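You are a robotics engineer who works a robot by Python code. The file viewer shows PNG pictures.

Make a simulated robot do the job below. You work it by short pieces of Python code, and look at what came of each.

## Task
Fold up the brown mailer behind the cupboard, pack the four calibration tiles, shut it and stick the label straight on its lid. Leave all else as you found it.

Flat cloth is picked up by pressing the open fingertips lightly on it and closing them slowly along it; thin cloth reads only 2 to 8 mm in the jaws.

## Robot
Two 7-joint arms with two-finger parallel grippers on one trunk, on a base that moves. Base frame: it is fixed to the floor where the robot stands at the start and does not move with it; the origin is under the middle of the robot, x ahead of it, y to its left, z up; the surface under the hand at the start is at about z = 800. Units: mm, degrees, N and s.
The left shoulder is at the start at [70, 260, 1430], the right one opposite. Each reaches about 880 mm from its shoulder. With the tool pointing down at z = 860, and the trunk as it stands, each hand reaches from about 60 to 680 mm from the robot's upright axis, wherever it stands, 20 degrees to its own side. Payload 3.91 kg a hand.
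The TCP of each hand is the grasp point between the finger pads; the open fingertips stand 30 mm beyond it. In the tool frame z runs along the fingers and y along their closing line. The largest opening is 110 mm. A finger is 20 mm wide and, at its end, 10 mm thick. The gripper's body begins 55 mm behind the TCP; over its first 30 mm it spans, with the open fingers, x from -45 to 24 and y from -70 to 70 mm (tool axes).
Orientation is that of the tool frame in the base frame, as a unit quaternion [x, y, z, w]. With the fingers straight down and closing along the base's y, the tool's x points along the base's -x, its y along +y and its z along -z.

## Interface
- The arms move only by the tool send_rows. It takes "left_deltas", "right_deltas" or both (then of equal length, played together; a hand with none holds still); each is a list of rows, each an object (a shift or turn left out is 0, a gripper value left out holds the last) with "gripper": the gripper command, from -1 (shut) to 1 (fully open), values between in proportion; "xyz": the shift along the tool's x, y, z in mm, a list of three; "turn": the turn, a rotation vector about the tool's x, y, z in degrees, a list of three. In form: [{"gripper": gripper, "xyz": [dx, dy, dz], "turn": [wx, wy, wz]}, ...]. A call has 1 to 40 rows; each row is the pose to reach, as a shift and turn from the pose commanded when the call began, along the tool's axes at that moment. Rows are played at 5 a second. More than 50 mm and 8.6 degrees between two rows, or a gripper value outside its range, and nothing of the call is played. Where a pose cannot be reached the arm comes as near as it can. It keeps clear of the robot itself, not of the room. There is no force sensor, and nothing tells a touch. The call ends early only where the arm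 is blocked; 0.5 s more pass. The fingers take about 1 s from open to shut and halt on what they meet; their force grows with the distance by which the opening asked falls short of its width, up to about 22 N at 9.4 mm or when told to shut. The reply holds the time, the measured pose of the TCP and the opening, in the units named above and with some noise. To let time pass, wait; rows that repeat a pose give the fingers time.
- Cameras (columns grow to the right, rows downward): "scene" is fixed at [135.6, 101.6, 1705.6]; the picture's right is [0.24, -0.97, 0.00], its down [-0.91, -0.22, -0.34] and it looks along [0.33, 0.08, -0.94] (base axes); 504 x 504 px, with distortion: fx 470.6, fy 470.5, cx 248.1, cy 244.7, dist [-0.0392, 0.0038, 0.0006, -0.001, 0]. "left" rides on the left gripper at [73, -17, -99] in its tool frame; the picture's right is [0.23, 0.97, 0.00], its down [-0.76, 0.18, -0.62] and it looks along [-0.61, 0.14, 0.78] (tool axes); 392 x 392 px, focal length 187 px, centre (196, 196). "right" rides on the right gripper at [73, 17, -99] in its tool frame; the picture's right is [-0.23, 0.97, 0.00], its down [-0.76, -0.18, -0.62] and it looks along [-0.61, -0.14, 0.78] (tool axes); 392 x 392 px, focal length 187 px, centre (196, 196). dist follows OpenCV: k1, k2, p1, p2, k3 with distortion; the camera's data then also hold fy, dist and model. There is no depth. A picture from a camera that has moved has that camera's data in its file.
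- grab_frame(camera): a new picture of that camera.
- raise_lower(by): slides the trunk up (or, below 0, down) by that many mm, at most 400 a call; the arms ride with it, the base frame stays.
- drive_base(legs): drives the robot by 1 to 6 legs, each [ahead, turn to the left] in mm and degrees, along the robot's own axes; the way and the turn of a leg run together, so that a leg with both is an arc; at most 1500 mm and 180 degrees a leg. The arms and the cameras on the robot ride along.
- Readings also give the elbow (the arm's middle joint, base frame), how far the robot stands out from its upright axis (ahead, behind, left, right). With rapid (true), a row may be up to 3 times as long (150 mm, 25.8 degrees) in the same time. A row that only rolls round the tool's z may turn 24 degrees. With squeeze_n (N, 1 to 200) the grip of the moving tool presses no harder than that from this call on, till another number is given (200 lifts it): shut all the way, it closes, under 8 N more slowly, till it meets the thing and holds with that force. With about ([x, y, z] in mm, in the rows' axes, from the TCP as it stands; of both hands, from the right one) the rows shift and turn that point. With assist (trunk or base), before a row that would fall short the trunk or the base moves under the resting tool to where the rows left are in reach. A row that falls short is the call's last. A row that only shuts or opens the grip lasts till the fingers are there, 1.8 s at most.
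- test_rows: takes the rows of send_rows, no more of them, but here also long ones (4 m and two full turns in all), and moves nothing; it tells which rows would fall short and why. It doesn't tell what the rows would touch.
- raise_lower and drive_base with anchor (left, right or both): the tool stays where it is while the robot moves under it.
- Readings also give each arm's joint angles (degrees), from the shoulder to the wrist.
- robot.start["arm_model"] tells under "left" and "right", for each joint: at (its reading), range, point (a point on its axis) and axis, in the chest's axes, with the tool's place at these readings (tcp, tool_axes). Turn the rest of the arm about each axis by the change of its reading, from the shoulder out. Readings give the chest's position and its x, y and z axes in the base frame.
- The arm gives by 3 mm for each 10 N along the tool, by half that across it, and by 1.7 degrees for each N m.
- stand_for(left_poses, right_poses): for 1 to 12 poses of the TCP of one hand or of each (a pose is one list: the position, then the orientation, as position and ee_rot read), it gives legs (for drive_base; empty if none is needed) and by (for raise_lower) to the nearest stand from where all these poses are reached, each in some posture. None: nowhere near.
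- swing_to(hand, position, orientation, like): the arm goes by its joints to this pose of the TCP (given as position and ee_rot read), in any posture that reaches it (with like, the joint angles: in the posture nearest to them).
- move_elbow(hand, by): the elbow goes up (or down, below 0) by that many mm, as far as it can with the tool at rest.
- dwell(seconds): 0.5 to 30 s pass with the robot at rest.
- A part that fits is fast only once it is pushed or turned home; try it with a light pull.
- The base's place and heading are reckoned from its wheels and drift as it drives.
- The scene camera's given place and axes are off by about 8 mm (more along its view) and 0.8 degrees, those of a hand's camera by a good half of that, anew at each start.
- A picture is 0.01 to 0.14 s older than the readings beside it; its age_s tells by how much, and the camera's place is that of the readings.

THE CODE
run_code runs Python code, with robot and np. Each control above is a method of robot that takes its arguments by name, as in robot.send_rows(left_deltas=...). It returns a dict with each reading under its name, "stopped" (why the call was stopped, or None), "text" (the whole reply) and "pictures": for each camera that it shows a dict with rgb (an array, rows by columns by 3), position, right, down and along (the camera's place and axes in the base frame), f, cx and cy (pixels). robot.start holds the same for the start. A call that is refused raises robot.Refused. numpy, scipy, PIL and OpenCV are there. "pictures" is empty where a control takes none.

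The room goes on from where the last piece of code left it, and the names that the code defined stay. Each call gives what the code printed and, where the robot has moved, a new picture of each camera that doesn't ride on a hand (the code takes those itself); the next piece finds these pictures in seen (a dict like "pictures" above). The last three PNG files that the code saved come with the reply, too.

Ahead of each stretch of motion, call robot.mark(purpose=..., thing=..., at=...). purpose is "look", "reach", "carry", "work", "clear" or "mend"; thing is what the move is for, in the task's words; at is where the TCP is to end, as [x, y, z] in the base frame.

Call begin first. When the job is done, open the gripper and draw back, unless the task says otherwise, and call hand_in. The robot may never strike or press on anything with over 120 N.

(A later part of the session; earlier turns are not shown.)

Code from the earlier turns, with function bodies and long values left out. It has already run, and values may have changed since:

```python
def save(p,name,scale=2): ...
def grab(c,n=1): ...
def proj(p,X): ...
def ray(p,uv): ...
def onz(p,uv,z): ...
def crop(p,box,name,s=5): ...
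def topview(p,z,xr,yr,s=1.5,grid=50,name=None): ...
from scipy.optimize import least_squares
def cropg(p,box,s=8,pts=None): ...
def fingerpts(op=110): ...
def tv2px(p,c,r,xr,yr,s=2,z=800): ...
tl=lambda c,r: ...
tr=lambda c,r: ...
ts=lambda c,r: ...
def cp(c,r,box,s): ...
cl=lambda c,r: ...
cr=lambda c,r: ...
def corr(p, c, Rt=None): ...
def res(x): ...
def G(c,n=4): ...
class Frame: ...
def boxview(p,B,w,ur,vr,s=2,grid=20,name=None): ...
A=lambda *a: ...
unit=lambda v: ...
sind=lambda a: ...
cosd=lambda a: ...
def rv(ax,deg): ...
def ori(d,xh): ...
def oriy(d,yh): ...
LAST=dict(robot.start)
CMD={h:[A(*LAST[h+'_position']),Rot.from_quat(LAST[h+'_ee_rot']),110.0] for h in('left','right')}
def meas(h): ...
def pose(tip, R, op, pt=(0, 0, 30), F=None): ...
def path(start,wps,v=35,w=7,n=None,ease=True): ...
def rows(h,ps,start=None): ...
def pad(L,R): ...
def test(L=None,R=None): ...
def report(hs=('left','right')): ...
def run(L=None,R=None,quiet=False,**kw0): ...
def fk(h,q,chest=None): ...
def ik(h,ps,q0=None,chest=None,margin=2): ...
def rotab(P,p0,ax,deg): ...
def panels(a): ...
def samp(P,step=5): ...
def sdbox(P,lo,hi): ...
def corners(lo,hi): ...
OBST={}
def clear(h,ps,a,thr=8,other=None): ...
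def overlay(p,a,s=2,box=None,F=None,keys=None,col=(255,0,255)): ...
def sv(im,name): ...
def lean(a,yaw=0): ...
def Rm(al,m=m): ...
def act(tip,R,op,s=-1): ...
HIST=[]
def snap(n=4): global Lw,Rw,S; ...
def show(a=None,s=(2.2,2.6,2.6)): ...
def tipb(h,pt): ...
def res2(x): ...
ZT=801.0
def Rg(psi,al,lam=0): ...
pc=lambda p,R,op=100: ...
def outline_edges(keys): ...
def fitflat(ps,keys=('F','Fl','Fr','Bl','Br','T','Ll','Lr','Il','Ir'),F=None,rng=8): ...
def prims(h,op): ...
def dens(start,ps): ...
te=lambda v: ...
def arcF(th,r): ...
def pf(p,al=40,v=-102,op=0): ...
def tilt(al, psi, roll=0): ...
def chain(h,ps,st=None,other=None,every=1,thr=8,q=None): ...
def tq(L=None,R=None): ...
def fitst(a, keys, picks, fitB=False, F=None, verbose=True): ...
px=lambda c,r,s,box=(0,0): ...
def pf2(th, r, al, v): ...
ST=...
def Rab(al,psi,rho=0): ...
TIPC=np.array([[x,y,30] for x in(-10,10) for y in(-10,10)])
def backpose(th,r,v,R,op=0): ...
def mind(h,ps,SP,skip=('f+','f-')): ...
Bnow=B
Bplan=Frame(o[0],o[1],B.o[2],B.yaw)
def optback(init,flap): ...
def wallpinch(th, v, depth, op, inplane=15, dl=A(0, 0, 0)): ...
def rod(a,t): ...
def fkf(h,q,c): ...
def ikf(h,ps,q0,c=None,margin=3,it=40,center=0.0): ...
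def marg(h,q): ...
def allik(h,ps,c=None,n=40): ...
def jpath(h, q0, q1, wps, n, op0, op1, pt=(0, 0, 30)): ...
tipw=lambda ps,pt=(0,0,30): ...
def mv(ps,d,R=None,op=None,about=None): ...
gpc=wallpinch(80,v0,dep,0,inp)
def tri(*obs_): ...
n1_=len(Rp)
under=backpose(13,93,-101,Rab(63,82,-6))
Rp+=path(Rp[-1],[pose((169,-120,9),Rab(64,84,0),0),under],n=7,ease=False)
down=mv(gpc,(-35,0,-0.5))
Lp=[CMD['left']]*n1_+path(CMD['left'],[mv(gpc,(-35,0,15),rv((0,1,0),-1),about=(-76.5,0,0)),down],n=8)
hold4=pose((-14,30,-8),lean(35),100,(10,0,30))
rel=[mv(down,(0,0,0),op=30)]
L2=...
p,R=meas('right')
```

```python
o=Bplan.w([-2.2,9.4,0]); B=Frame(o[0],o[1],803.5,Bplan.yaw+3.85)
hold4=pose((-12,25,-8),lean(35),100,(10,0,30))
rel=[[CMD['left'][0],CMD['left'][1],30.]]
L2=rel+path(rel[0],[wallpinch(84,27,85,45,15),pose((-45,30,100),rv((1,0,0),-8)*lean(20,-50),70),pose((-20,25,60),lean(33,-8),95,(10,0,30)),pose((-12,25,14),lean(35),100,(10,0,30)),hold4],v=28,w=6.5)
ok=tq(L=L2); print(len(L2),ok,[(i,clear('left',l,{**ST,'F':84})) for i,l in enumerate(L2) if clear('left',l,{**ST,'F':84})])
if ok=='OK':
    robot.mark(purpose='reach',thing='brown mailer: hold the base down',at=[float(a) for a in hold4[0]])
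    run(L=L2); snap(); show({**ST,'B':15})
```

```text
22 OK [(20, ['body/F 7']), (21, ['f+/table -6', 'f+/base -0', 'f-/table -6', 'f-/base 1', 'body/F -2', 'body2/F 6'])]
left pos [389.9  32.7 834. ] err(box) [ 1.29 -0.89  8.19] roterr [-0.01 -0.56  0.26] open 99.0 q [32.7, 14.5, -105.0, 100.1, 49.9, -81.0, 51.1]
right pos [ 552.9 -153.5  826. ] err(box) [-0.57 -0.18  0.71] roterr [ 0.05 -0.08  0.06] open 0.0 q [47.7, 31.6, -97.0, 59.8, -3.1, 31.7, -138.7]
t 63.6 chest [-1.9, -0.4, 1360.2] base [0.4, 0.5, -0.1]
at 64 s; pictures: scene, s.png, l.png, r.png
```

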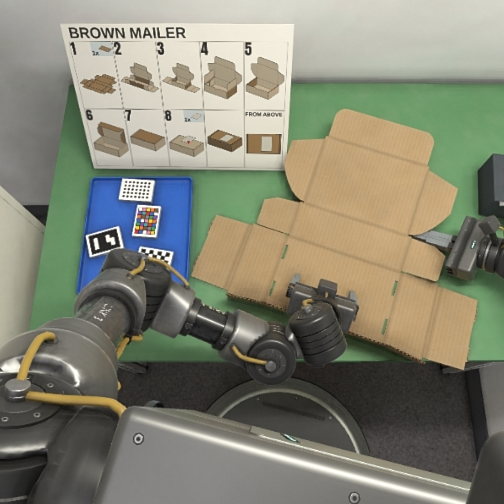

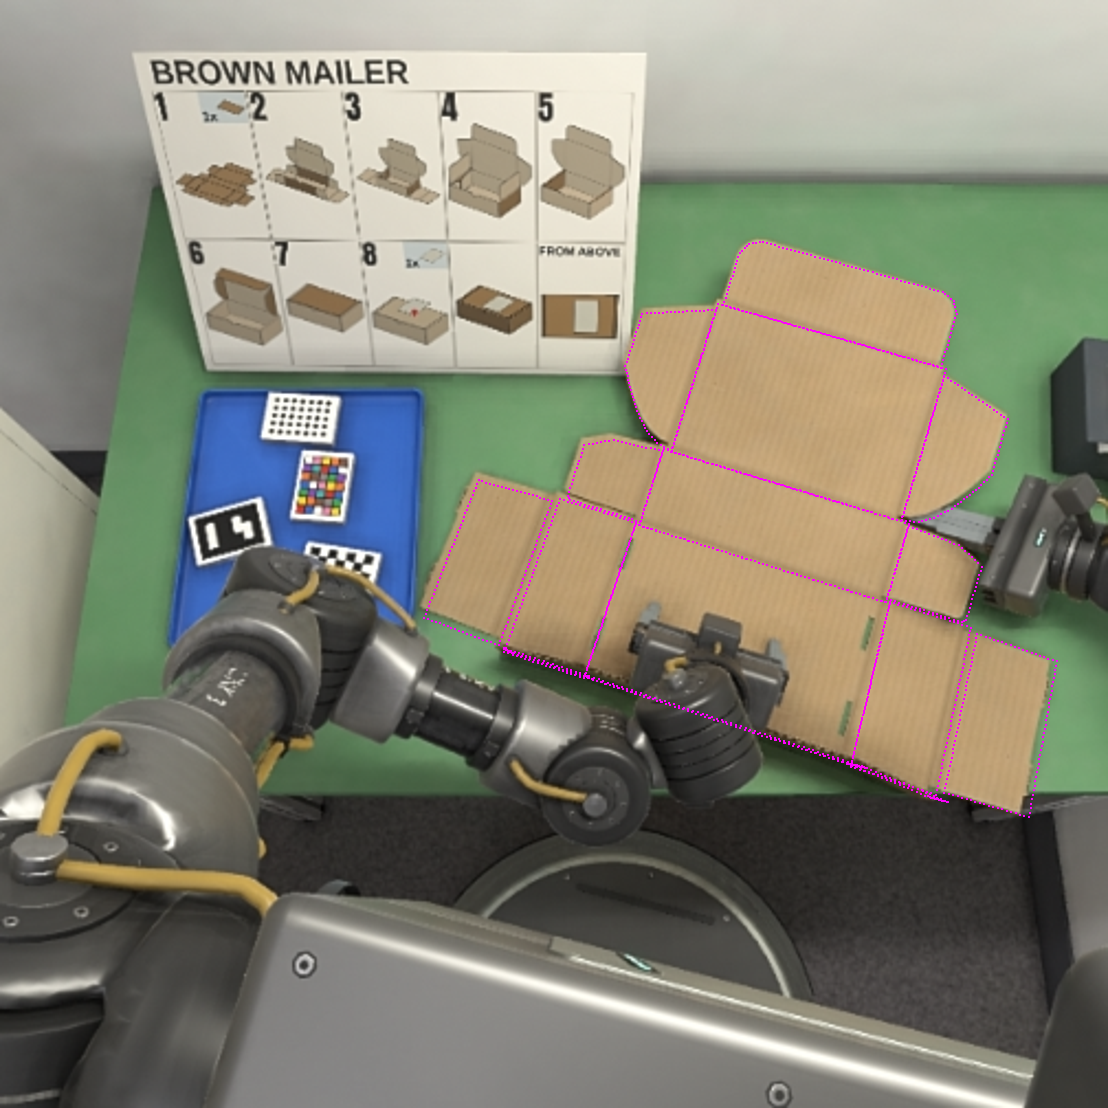

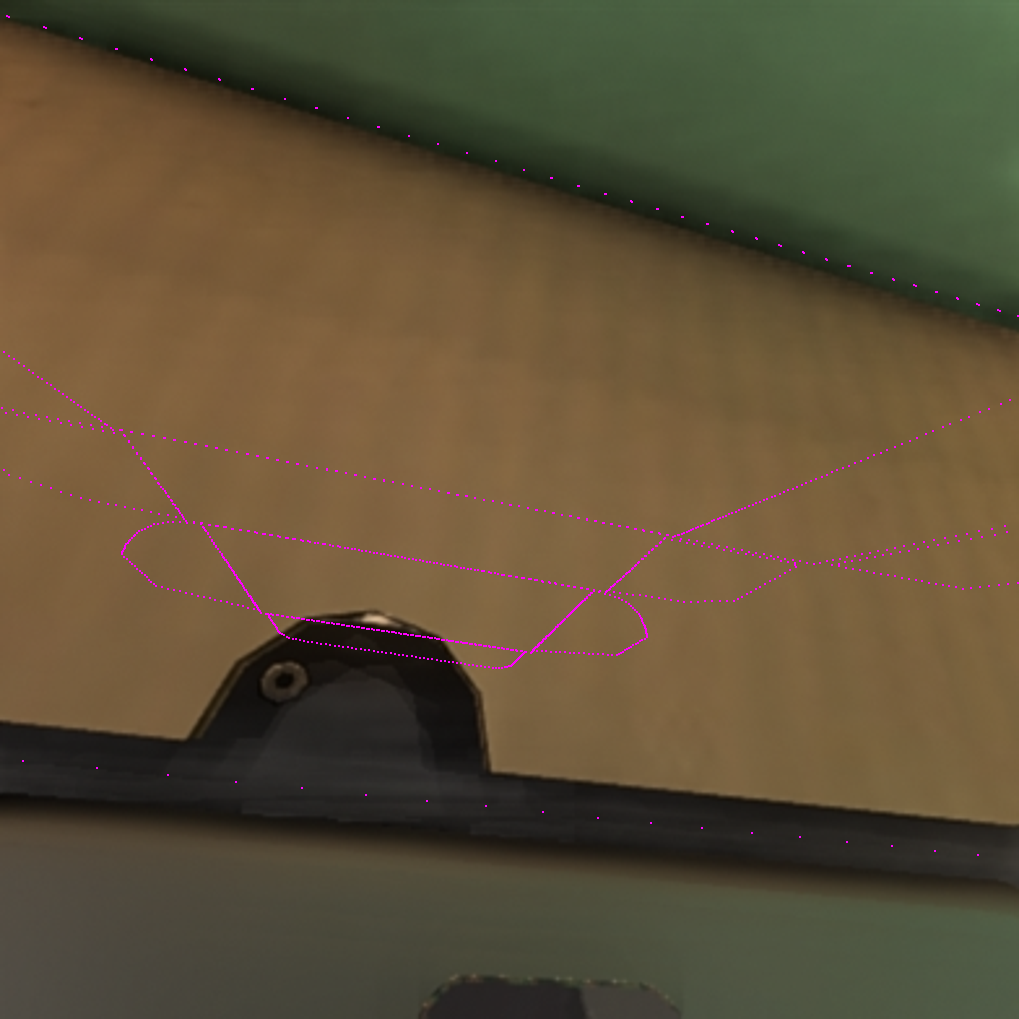

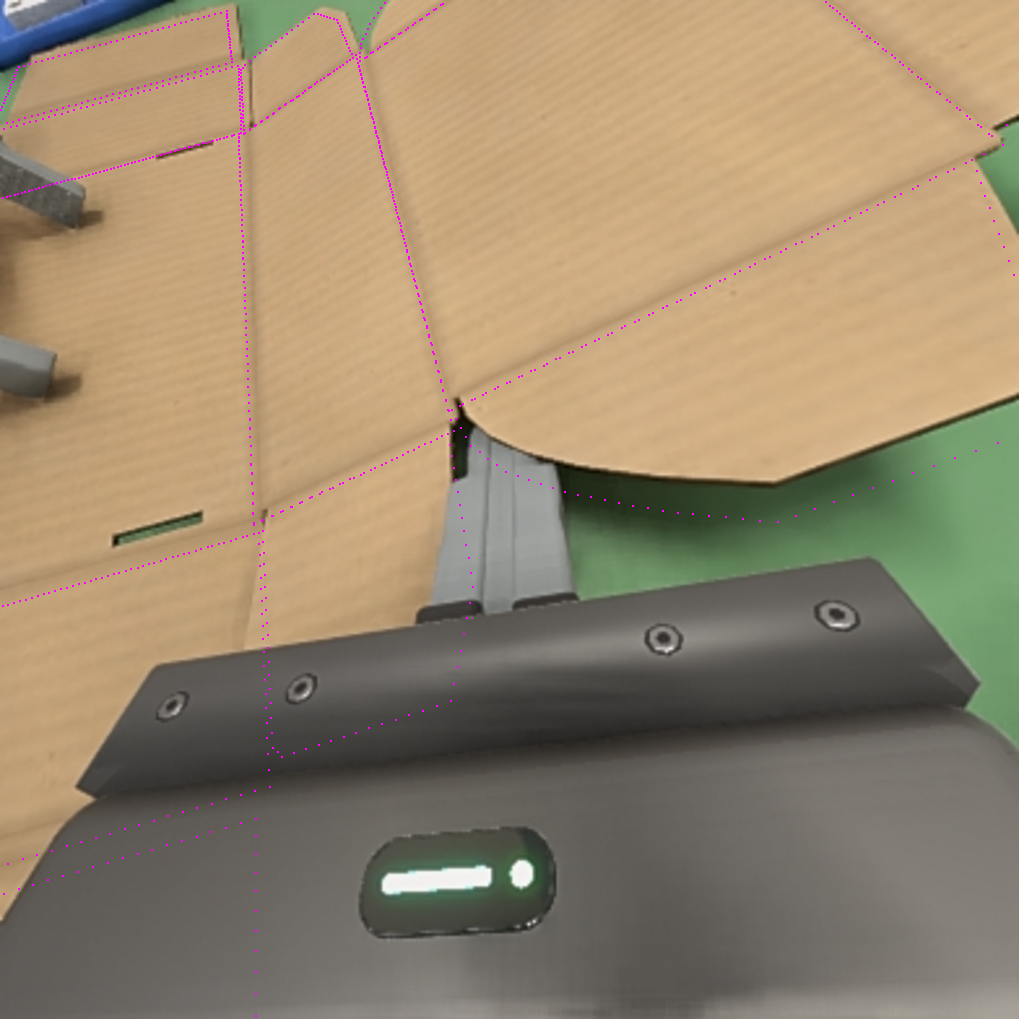

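```python
def slotpicks(p,which,sc=2.2): pass
Bn=fitflat([S],keys=('Il','Ir'),rng=8)
pk=[(Rw,px(776,483,2.6),'Lr',6),(S,px(990,471,2.2),'Lr',6),(S,px(1005,414,2.2),'Lr',7),(Rw,px(1003,143,2.6),'L',1),(S,px(944,366,2.2),'L',1),(S,px(640,311,2.2),'Ll',7),(Rw,px(457,398,2.6),'L',0)]
B=Frame(Bn.o[0]-0.2,Bn.o[1]-0.3,803.5,Bn.yaw)
ST,_=fitst({**ST,'B':15,'Lr':8,'L':0},['B','Lr','L'],pk)
p,R=meas('right'); print(B.b(p+R.apply(TIPC)))
ST['F']=80
steps=[(17,97,-117),(30,97,-117),(45,95,-116),(60,88,-110),(76,70,-100),(94,64,-96),(112,63,-94),(131,63,-92)]
flap=[14,18,14,8,8,8,8,8]
zA,pA=optback([(63,78,-6),(69,86,-2),(75,94,8),(76,104,19),(75,114,36),(67,116,47),(54,109,58),(46,104,65)],flap)
sweep=path(CMD['right'],pA[1:],v=14,w=7.5); print(len(sweep),tq(R=sweep))
print([clear('right',p_,{'B':-1},other=hold4,thr=-99) for p_ in pA[-2:]])
for th in(120,125,130): print(th,clear('left',[meas('left')[0],meas('left')[1],100],{**ST,'B':th},thr=12))
```

```text
fit 79 [411.19  12.56 803.5 ] -5.54 rms 0.23 mean -0.28
{'F': 78.6, 'Fr': -4.2, 'B': 13.5, 'Lr': 11.8, 'L': 1.6} [410.99  12.26 803.5 ] -5.54 res [-0.6  0.1 -0.3 -1.  -0.7 -0.3 -2.5  0.  -1.6 -0.5  0.8 -0.1 -0.2  1.4 -0.5 -1.1 -2.6 -0.9 -1.4  1.4  1.1]
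[[ 152.69 -128.22   -0.9 ]
 [ 172.39 -131.08    0.99]
 [ 152.33 -118.97   16.83]
 [ 172.03 -121.83   18.72]]
cost 2.676694275696491
(17, 97, -117) [65. 83. -4.] 26 [-3. -3. 15. 10. 14. 65. 25.]
(30, 97, -117) [69. 86.  0.] 20 [ 6. -1. 16. 22. 12. 43. 23.]
(45, 95, -116) [73. 93.  9.] 10 [12.  0. 18. 25. 10. 29. 21.]
(60, 88, -110) [ 76. 102.  18.] -3 [17.  2. 14. 21. 14. 22. 18.]
(76, 70, -100) [ 76. 112.  26.] -17 [19.  4. 10. 14. 30. 60. 10.]
(94, 64, -96) [ 72. 114.  43.] -24 [20.  9. 10. 16. 40. 92. 35.]
(112, 63, -94) [ 58. 108.  54.] -26 [ 17.  12.  13.  24.  31. 114.  79.]
(131, 63, -92) [ 51. 106.  60.] -35 [ 17.  17.  39.  29.  55. 121.  89.]
16 OK
[[], []]
120 ['f+/table 3', 'f+/base 2', 'f-/table 3', 'f-/base 7', 'body/F 4', 'body2/F 11']
125 ['f+/table 3', 'f+/base 2', 'f-/table 3', 'f-/base 7', 'body/F 4', 'body2/F 11', 'wrist/L 12', 'wrist/T 11']
130 ['f+/table 3', 'f+/base 2', 'f-/table 3', 'f-/base 7', 'body/F 4', 'prot/L -3', 'prot/T 10', 'body2/F 11', 'body2/L 6', 'body2/T 8', 'wrist/L -6', 'wrist/T -15']
at 64 s; pictures: scene
```

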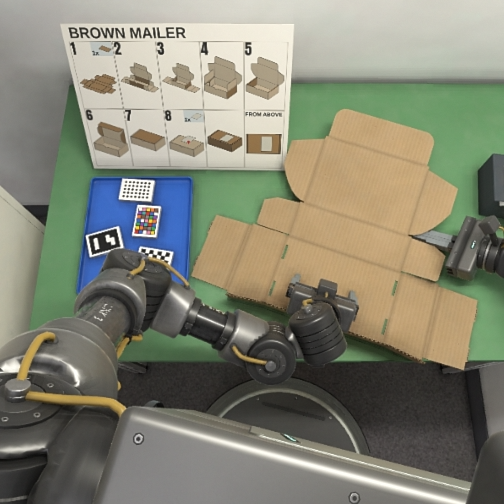

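```python
steps=[(17,87,-124),(30,90,-123),(45,93,-121),(60,93,-113),(72,88,-101),(86,73,-98),(100,64,-96),(114,63,-94),(128,63,-92)]
def optback(init,flap,gl):
    def parts(z,i):
        th,r,v=steps[i]; R=Rab(*z); ps=backpose(th,r,v,R); en=A(-sind(th),0,cosd(th)); gam=np.degrees(np.arcsin(-R.apply([0,0,1])@en))
        return R,ps,gam
    SPs=[]
    for (th,r,v),fl_ in zip(steps,flap):
        Pn=panels({**ST,'B':th,'Lr':fl_,'L':0})
        SPs.append(np.vstack([B.w(samp(Pn[k],8)) for k in('B','Br','L','Lr','T','Fr')]+[OBST['printer'][::3],OBST['label'][::3]]))
    def f(z):
        z=z.reshape(-1,3); r=[]; Rs=[]
        for i in range(len(steps)):
            R,ps,gam=parts(z[i],i); Rs.append(R); d=mind('right',ps,SPs[i],skip=('f+','f-','k+','k-'))
            r+=list(np.maximum(11-d,0)); r.append(max(gam-gl[i],0)); r.append(max(z[i,0]-77,0)); r.append(0.05*max(z[i,1]-100,0))
        for a_,b_ in zip(Rs,Rs[1:]): r+=list(np.degrees((a_.inv()*b_).as_rotvec())*0.06)
        return np.array(r)
    so=least_squares(lambda y:f(y-500),np.array(init,float).ravel()+500,diff_step=2e-3,max_nfev=30); z=(so.x-500).reshape(-1,3); print('cost',so.cost); out=[]
    for i in range(len(steps)):
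        R,ps,gam=parts(z[i],i); out.append(ps); print(steps[i],z[i].round(),round(gam),mind('right',ps,SPs[i]).round())
    return z,out
zA,pA=optback([(64,80,-5),(69,86,0),(75,94,8),(76,102,17),(76,108,24),(74,113,35),(68,114,45),(58,108,54),(51,106,60)],[12,12,10,6,6,6,6,6,6],[27,20,8,-4,-9,-12,-12,-12,-12])
s1=path(CMD['right'],pA[1:4],v=13,w=6); s2=path(pA[3],pA[4:],v=13,w=7); ok=tq(R=s1+s2); print(len(s1),len(s2),ok)
if ok=='OK':
    robot.mark(purpose='work',thing='brown mailer: fold up the back wall',at=[float(a) for a in pA[-1][0]])
    run(R=s1); snap(); a_={**ST,'B':60,'Lr':6}; sv(overlay(S,a_,3.2,(180,100,504,400)),'s.png'); sv(overlay(Rw,a_,2.6),'r.png')
```

```text
cost 5.673650987473945
(17, 87, -124) [63. 85. -2.] 27 [-1.  1. 22. 11. 17. 69. 28.]
(30, 90, -123) [69. 87.  1.] 19 [ 4.  2. 21. 20. 14. 51. 27.]
(45, 93, -121) [76. 92.  8.] 8 [11.  1. 25. 26. 11. 38. 23.]
(60, 93, -113) [ 77. 102.  17.] -3 [16.  1. 16. 25. 11. 27. 18.]
(72, 88, -101) [ 77. 107.  10.] -12 [18.  4. 10. 23. 28. 28. 11.]
(86, 73, -98) [ 77. 117.  47.] -25 [20. 11. 10. 21. 34. 74. 11.]
(100, 64, -96) [ 72. 113.  47.] -25 [19. 10. 11. 16. 39. 90. 42.]
(114, 63, -94) [ 60. 108.  53.] -26 [ 17.  12.  11.  21.  30. 113.  80.]
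(128, 63, -92) [ 54. 106.  57.] -33 [ 17.  16.  33.  25.  45. 121.  83.]
7 14 OK
left pos [392.9  33.9 833.3] err(box) [4.17 0.61 7.49] roterr [ 0.03 -0.78  1.72] open 99.0 q [33.7, 14.1, -106.5, 99.7, 51.8, -81.8, 51.9]
right pos [ 536.7 -146.8  881. ] err(box) [-0.32 -4.51 -1.28] roterr [-0.37 -0.37 -0.33] open 0.0 q [52.9, 26.2, -99.4, 45.9, -12.7, 65.7, -127.1]
t 65.5 chest [-0.6, -0.3, 1360.2] base [0.4, 0.5, -0.1]
at 66 s; pictures: scene, s.png, r.png
```

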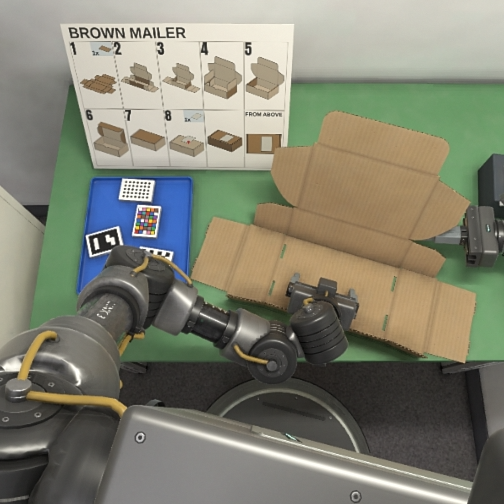

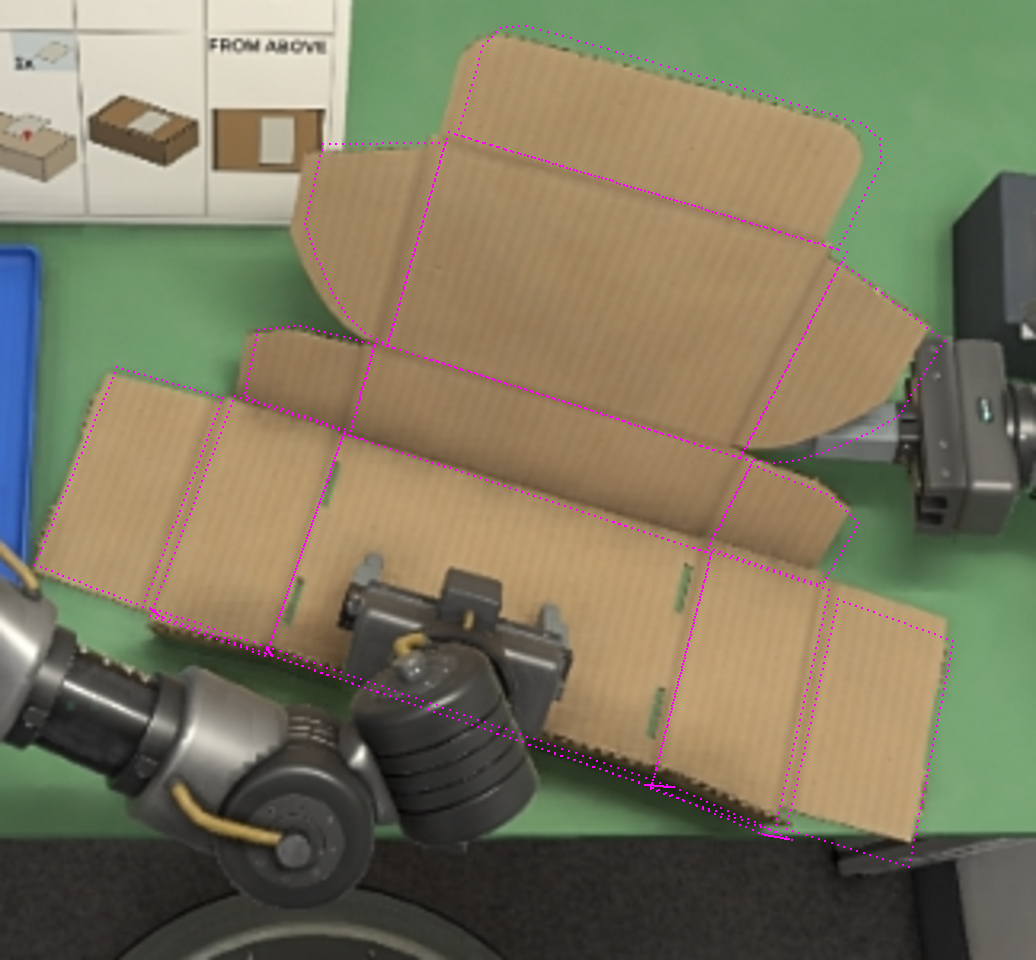

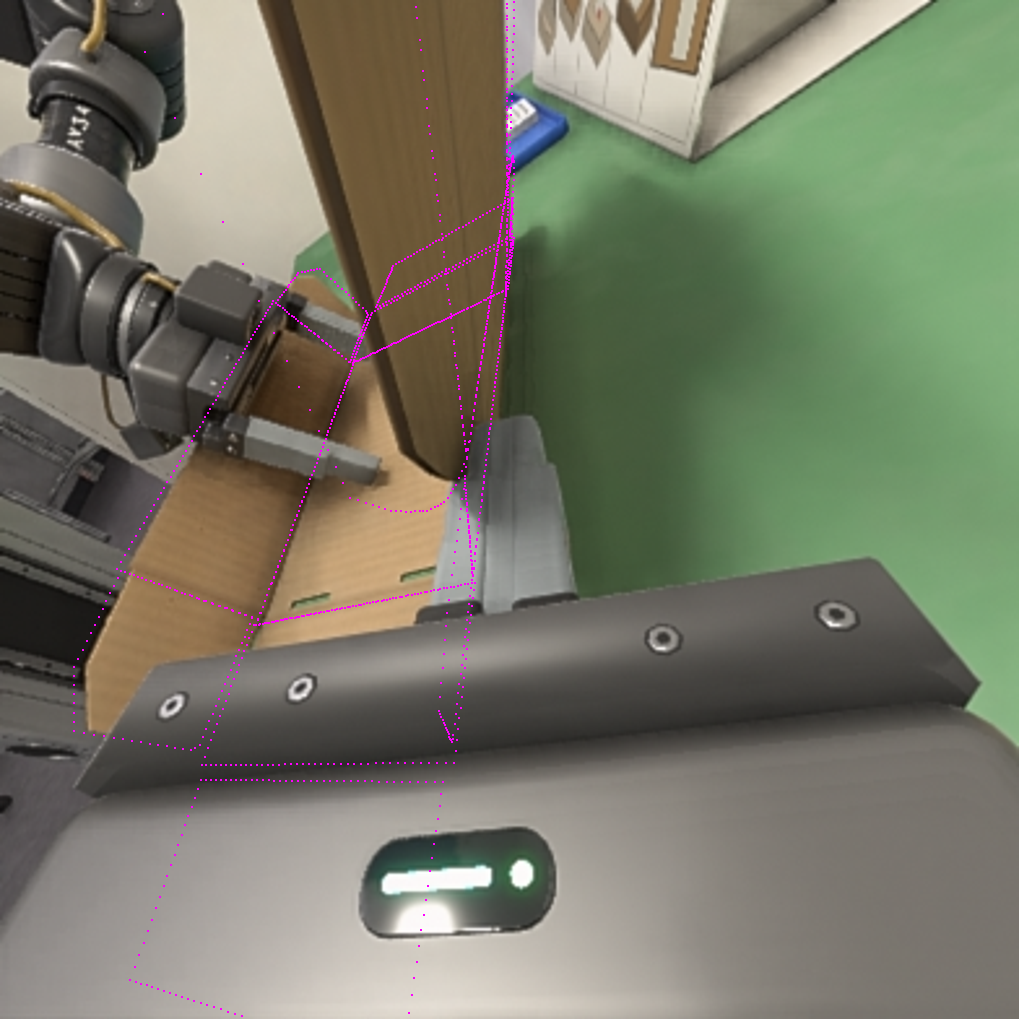

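```python
Bn=fitflat([S],keys=('Il','Ir'),rng=12); B=Frame(Bn.o[0]-0.2,Bn.o[1]-0.3,803.5,Bn.yaw)
sb=(180,100)
pk=[(S,px(291,229,3.2,sb),'Ll',6),(S,px(305,155,3.2,sb),'Ll',7),(S,px(929,328,3.2,sb),'Lr',7),(S,px(893,401,3.2,sb),'Lr',6),(S,px(829,243,3.2,sb),'L',1),(S,px(735,446,3.2,sb),'L',0),(S,px(850,512,3.2,sb),'Br',3),(S,px(815,481,3.2,sb),'Br',2),(S,px(253,333,3.2,sb),'Bl',3),(S,px(650,72,3.2,sb),'T',(3,4)),(Rw,px(408,452,2.6),'Lr',6)]
ST2,_=fitst({**ST,'B':60,'Lr':15,'L':0,'Br':0},['B','Lr','L'],pk)
p,R=meas('right'); th=ST2['B']; er=A(cosd(th),0,sind(th)); en=A(-sind(th),0,cosd(th))
def lidc(P): d=B.b(P)-A(76.5,0,-1.5); return np.stack([d@er,d[...,1],d@en],-1)
print(lidc(p+R.apply(TIPC))); print(lidc(p+R.apply([[x,y,2] for x in(-10,10) for y in(-16,16)]))); print(lidc(B.w(panels(ST2)['Lr'])))
print(clear('right',[p,R,0],ST2,thr=6))
sv(overlay(Rw,None,10,(150,130,250,245)),'a.png'); sv(overlay(S,ST2,9,(395,190,504,300),keys=['B','L','Lr','Br']),'b.png')
```

```text
fit 78 [415.22  14.45 803.5 ] -3.61 rms 0.36 mean -0.21
{'F': 80.0, 'Fr': -4.2, 'B': 62.7, 'Lr': 0.7, 'L': 2.1, 'Br': 0.0} [415.02  14.15 803.5 ] -3.61 res [ 0.9  0.6  0.6  1.  -1.5  0.5 -1.6 -1.8 -0.3  1.6 -0.9  1.2 -2.1  1.5 -1.8  1.3  1.   0.4 -1.  -3.3  0.7 -2.4 -1.2 -0.7  3.5  0.6  1.7  0.9  0.9  1.3  0.9]
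[[  75.84 -127.67   -4.02]
 [  79.8  -125.83  -23.54]
 [  94.66 -122.45    0.29]
 [  98.62 -120.61  -19.23]]
[[  82.34 -155.13    0.86]
 [  88.68 -152.18  -30.37]
 [ 101.16 -149.9     5.17]
 [ 107.5  -146.96  -26.06]]
[[  76.68 -110.      0.13]
 [  79.67 -125.      0.42]
 [  87.36 -137.5     0.86]
 [ 100.64 -150.      1.5 ]
 [ 115.03 -160.3     2.16]
 [ 123.62 -166.      2.55]
 [ 141.6  -175.99    3.33]
 [ 195.57 -175.99    5.32]
 [ 218.58 -110.      5.35]]
['f-/Br 5', 'f-/Lr 1', 'k-/Lr -0']
at 66 s; pictures: a.png, b.png
```

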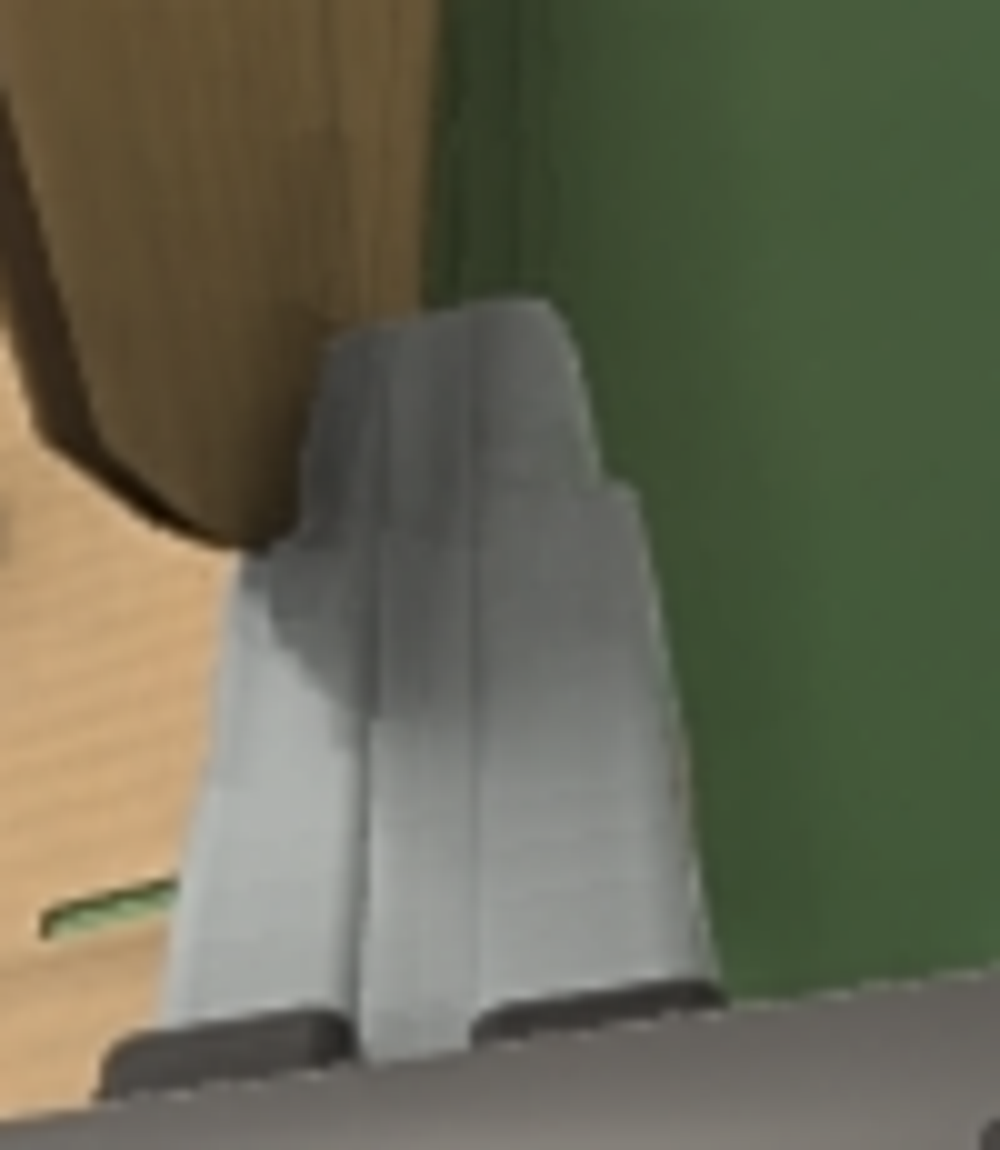

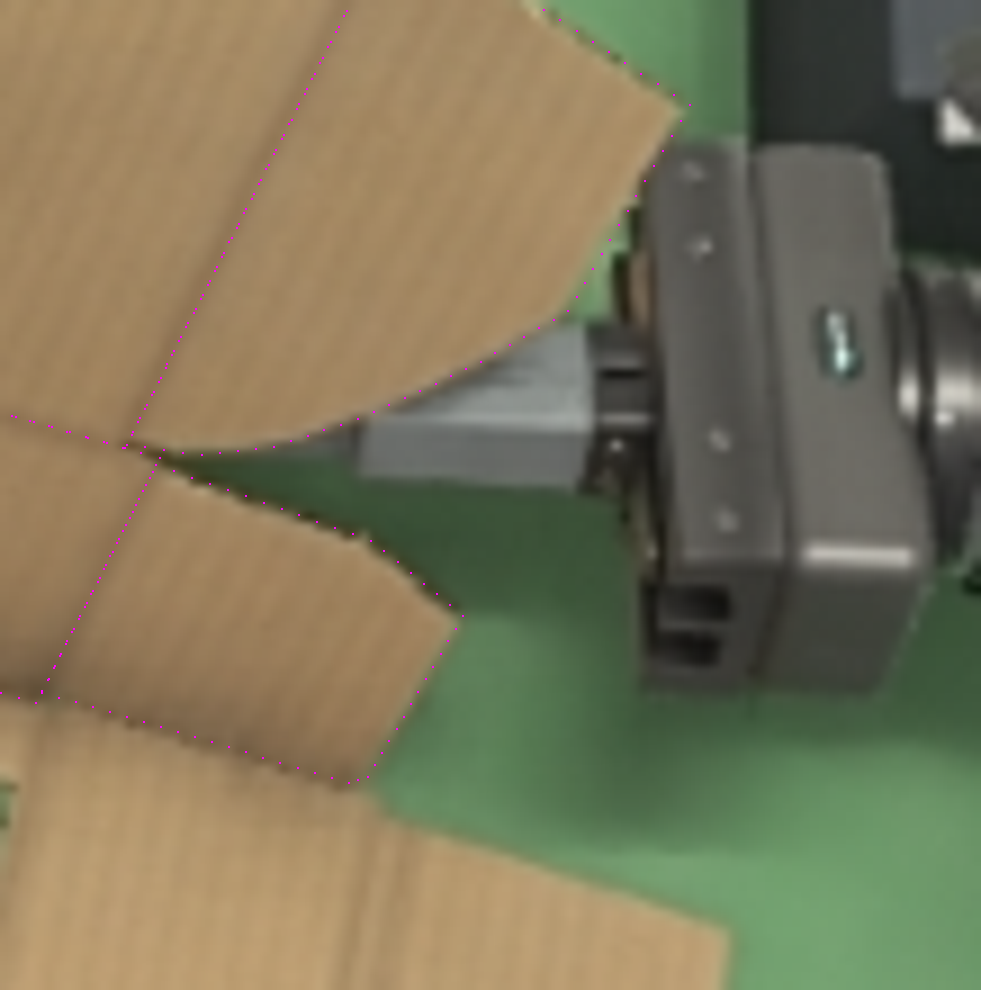

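```python
B=Frame(412.7,13.4,803.5,-4.7)
steps=[(64,88,-125),(72,90,-125),(82,92,-119),(91,92,-103),(101,76,-98),(112,65,-95),(125,63,-92)]
zA,pA=optback([(77,104,19),(76,110,26),(75,114,35),(72,115,42),(68,114,47),(60,108,53),(54,106,57)],[3]*7,[-6,-14,-20,-22,-22,-20,-20])
s2=path(CMD['right'],pA,v=11,w=6); ok=tq(R=s2); print(len(s2),ok)
for (th,r,v),p_ in zip(steps,pA): print(th,clear('right',p_,{**ST,'B':th,'Lr':2,'L':0},thr=5))
if ok=='OK':
    robot.mark(purpose='work',thing='brown mailer: fold the back wall over to set its crease',at=[float(a) for a in pA[-1][0]])
    run(R=s2); snap(); a_={**ST,'B':122,'Lr':2}; sv(overlay(S,a_,3.2,(180,150,504,450)),'s.png'); sv(overlay(Rw,a_,2.6),'r.png')
```

```text
cost 1.7015559115214032
(64, 88, -125) [ 77. 103.  25.] -6 [16.  1. 26. 34. 11. 39. 21.]
(72, 90, -125) [ 77. 110.  30.] -14 [21.  6. 26. 39. 11. 57. 15.]
(82, 92, -119) [ 77. 113.  36.] -20 [22.  8. 22. 39. 25. 77. 22.]
(91, 92, -103) [ 77. 113.  43.] -22 [20.  9. 11. 30. 43. 92. 36.]
(101, 76, -98) [ 75. 112.  49.] -24 [18. 10. 11. 19. 43. 89. 41.]
(112, 65, -95) [ 64. 110.  55.] -27 [ 17.  12.  11.  20.  33. 106.  75.]
(125, 63, -92) [ 61. 106.  54.] -28 [ 16.  14.  23.  16.  36. 116.  81.]
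14 OK
64 ['f-/Lr 3', 'k-/Lr 0']
72 ['f-/Lr 3']
82 ['f-/Lr 3']
91 ['f-/L 2', 'f-/Lr 2']
101 ['f-/B 3', 'f-/L 4', 'f-/Lr 4']
112 ['f+/B 5', 'f-/B 2', 'f-/L 4']
125 ['f+/B 4', 'f-/B 2', 'f-/L 3']
left pos [390.8  33.9 833.2] err(box) [2.09 0.37 7.39] roterr [-0.   -0.67  0.63] open 99.0 q [33.0, 14.5, -105.4, 100.1, 50.4, -81.1, 51.3]
right pos [ 459.5 -109.5  876. ] err(box) [-0.44 -1.45  1.16] roterr [-0.22 -0.2  -0.13] open 0.0 q [53.8, 33.7, -95.0, 75.7, -30.3, 33.0, -97.7]
t 68.7 chest [-1.4, -0.4, 1359.3] base [0.4, 0.5, -0.1]
at 69 s; pictures: scene, s.png, r.png
```

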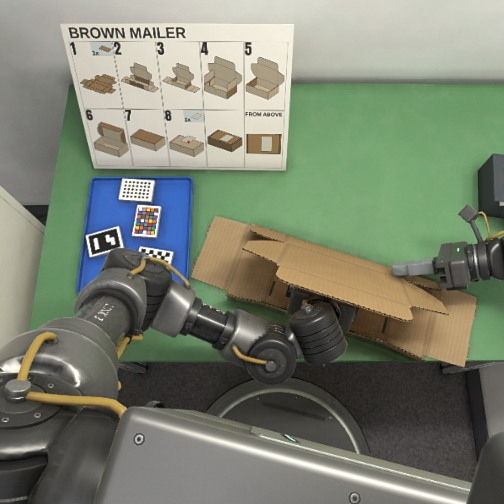

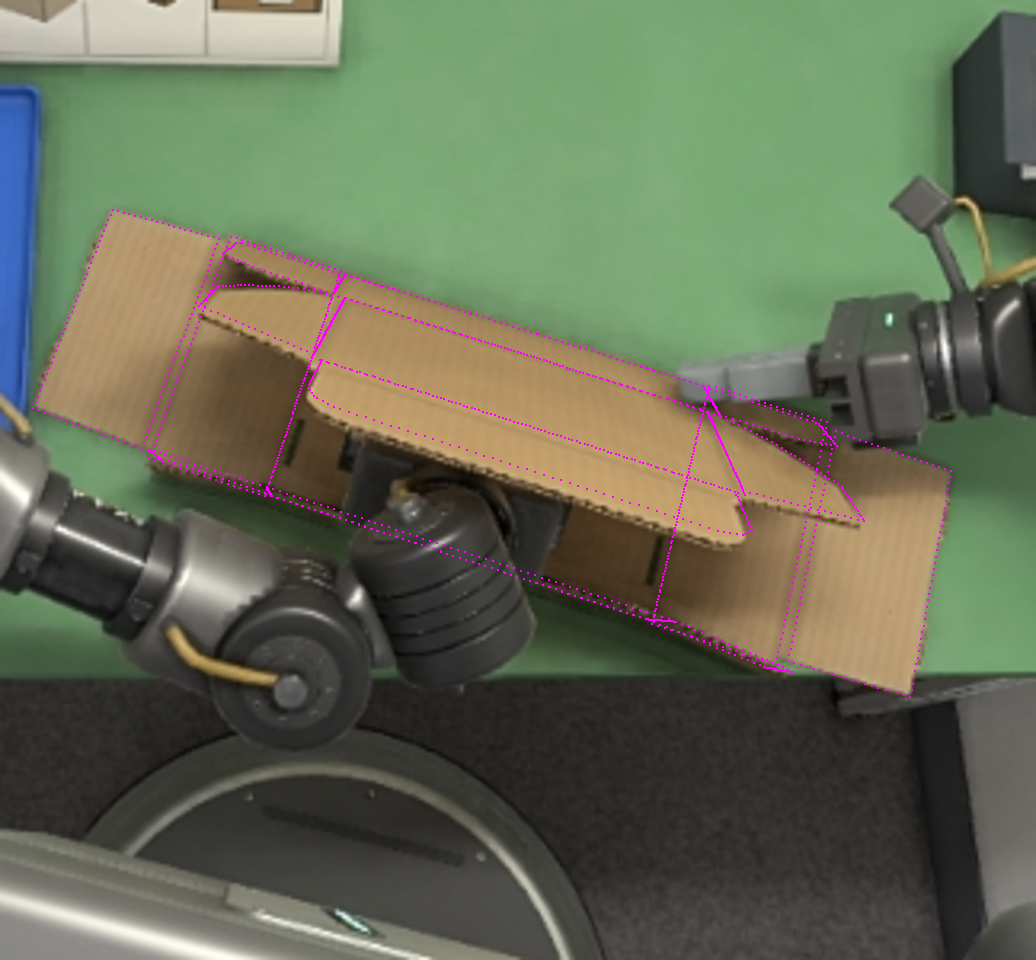

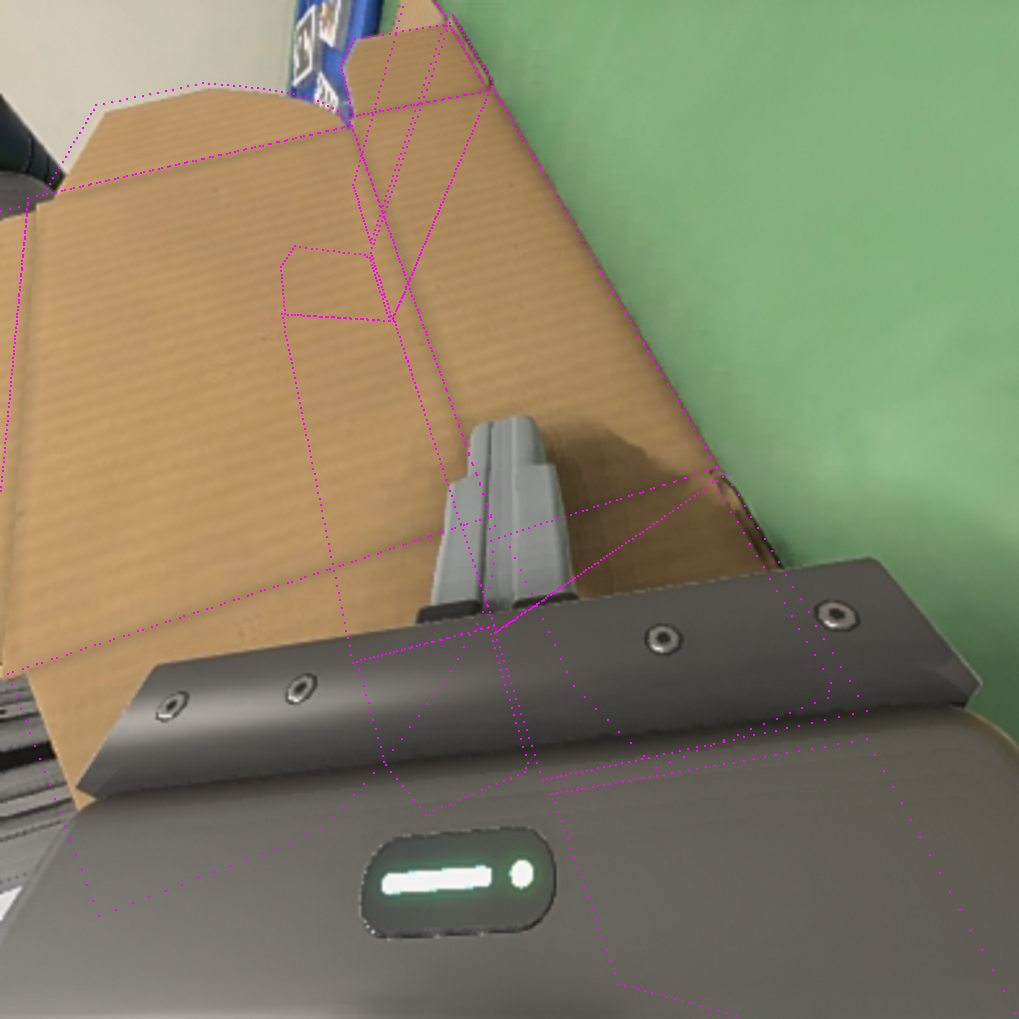

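```python
Rl_=CMD['right'][1]; Rb=B.R.inv()*Rl_
s3=[backpose(129,62,-92,Rb),backpose(133,61,-92,Rb)]
print(tq(R=s3)); run(R=s3); snap(); a_={**ST,'B':130,'Lr':2}; sv(overlay(S,a_,3.2,(180,150,504,450)),'s.png'); sv(overlay(Rw,a_,2.6,keys=['B','Bl','L','Ll','Br']),'r.png')
r=robot.dwell(seconds=20); LAST.update(r); report()
```

```text
OK
left pos [390.8  33.9 833.2] err(box) [2.09 0.37 7.39] roterr [-0.   -0.67  0.63] open 99.0 q [33.0, 14.4, -105.5, 100.0, 50.4, -81.2, 51.3]
right pos [ 453.9 -108.1  870.6] err(box) [ 1.39 -0.51  2.46] roterr [ 0.14 -0.21 -0.02] open 0.0 q [52.8, 33.7, -95.1, 75.8, -29.6, 32.7, -98.2]
t 69.4 chest [-1.3, -0.0, 1359.4] base [0.4, 0.5, -0.1]
left pos [390.7  33.8 833.2] err(box) [2.   0.27 7.39] roterr [ 0.03 -0.67  0.52] open 99.2 q [33.0, 14.5, -105.4, 100.1, 50.3, -81.1, 51.2]
right pos [ 453.5 -108.3  870.2] err(box) [ 1.   -0.75  2.06] roterr [ 0.1  -0.06 -0.05] open 0.0 q [52.8, 33.7, -95.1, 75.8, -29.6, 32.8, -98.3]
t 89.4 chest [-1.3, -0.0, 1359.4] base [0.4, 0.5, -0.1]
at 89 s; pictures: scene, s.png, r.png
```

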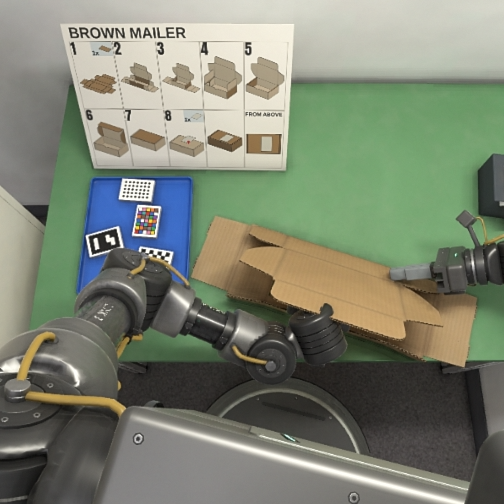

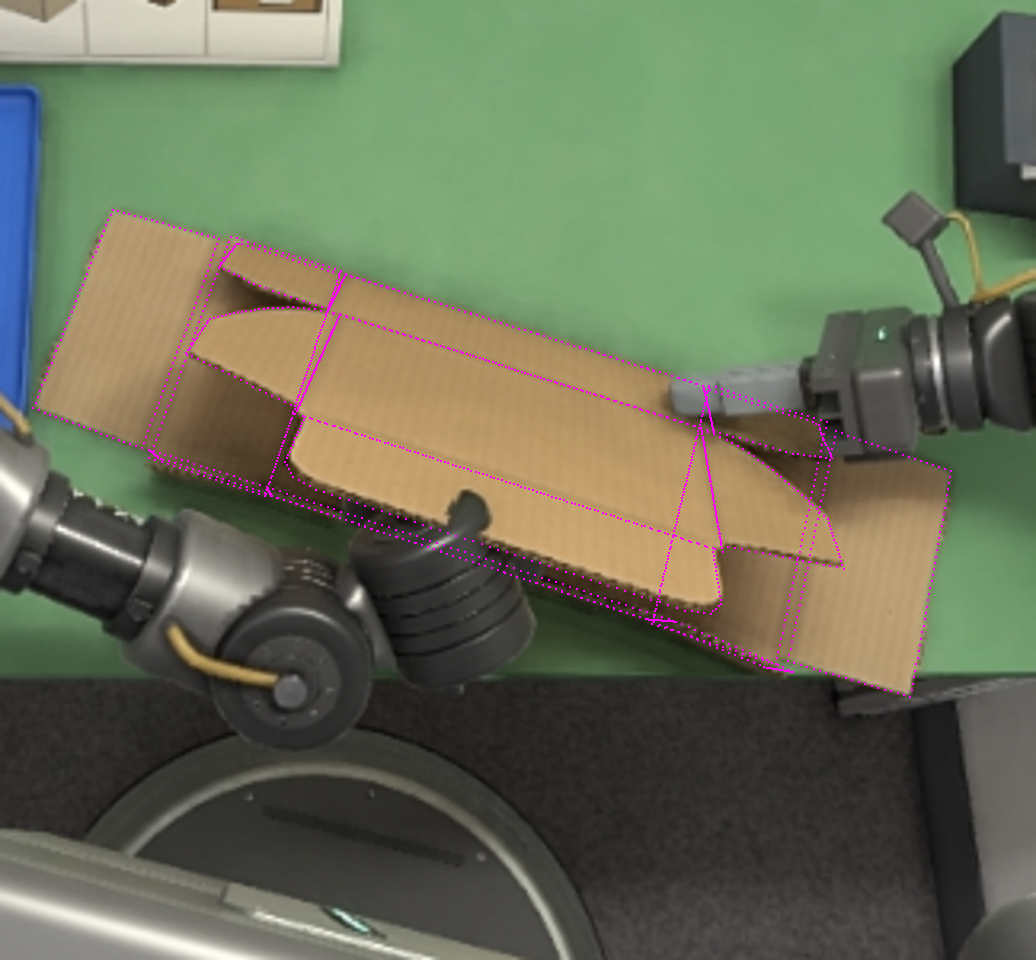

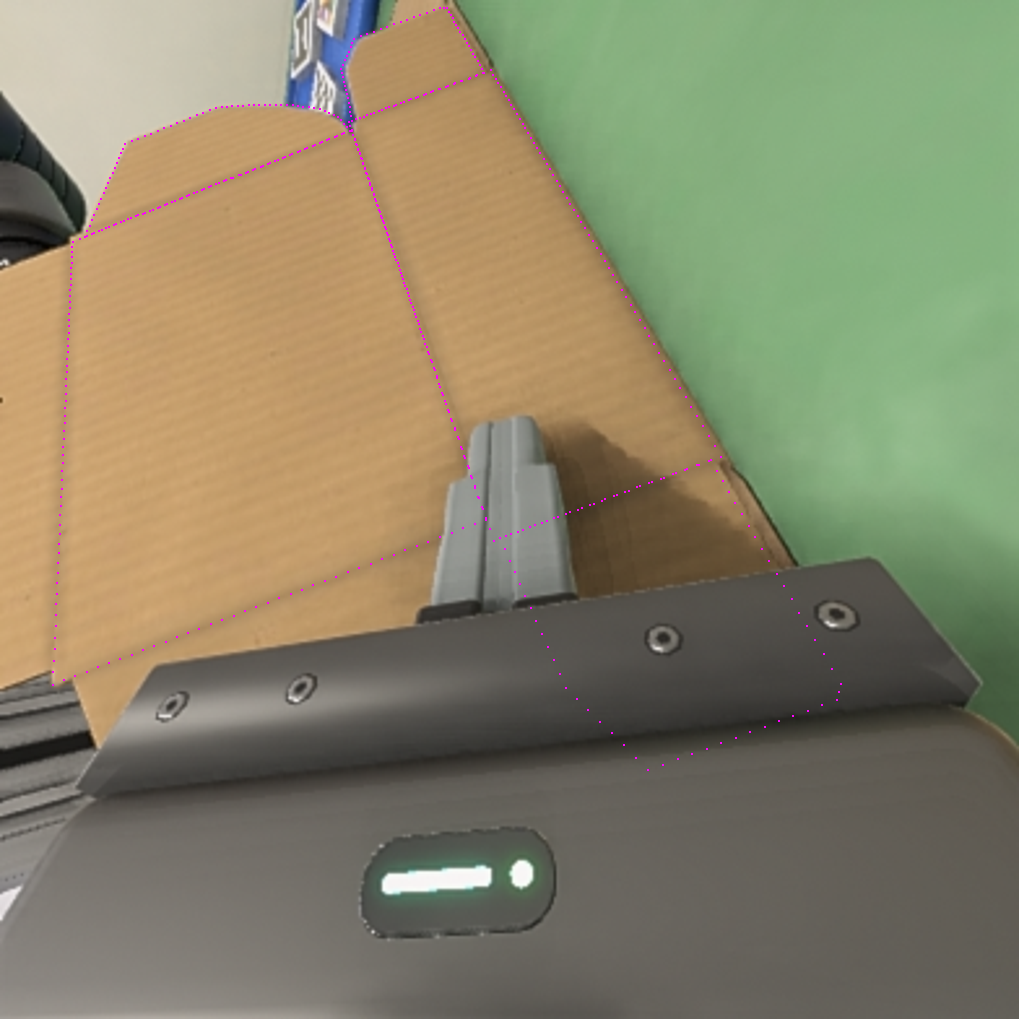

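```python
Bn=fitflat([S],keys=('Il','Ir'),rng=8); B=Frame(Bn.o[0]-0.2,Bn.o[1]-0.3,803.5,Bn.yaw)
ST.update(B=76,Lr=3,L=0,Br=0)
W_=[(112,63,-93,(64,110,55)),(96,63,-97,(68,115,50)),(82,62,-112,(70,115,42)),(70,50,-150,(62,112,40)),(60,32,-176,(52,105,35))]
P_=[backpose(th,r,v,Rab(*a_)) for th,r,v,a_ in W_]
for (th,_,_,_),p_ in zip(W_,P_): print(th,clear('right',p_,{**ST,'B':max(th,74)},thr=10))
Rp=path(CMD['right'],P_,v=18,w=7); ok=tq(R=Rp); print(len(Rp),ok)
if ok=='OK':
    robot.mark(purpose='reach',thing='brown mailer: behind the back right ear',at=[float(a) for a in P_[-1][0]])
    run(R=Rp); snap(); sv(overlay(S,ST,3.2,(180,100,504,400)),'s.png'); sv(overlay(Rw,ST,2.6),'r.png')
```

```text
fit 70 [412.53  13.08 803.5 ] -4.69 rms 0.17 mean -0.11
112 ['f+/B 5', 'f-/B 2', 'f-/L 5', 'f-/Lr 8', 'body/Lr 10']
96 ['f+/B 8', 'f-/B 3', 'f-/Br 8', 'f-/L 9', 'f-/Lr 10', 'body/Lr 3']
82 ['f-/B 2', 'f-/Br 2', 'f-/L 9', 'f-/Lr 9', 'k-/Br 6', 'body/Lr 3']
70 ['f-/Br 5', 'k-/Br 4']
60 ['f-/Br 7', 'k-/Br 6']
10 OK
left pos [390.7  33.8 833.2] err(box) [2.   0.27 7.39] roterr [ 0.03 -0.67  0.52] open 99.2 q [33.0, 14.5, -105.4, 100.1, 50.3, -81.1, 51.2]
right pos [ 504.4 -193.9  842.7] err(box) [-0.22  0.37  0.44] roterr [ 0.28 -0.09  0.15] open 0.0 q [60.7, 32.6, -109.0, 61.6, -26.1, 42.1, -117.1]
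t 92.5 chest [-1.4, -0.0, 1359.4] base [0.4, 0.5, -0.1]
at 93 s; pictures: scene, s.png, r.png
```

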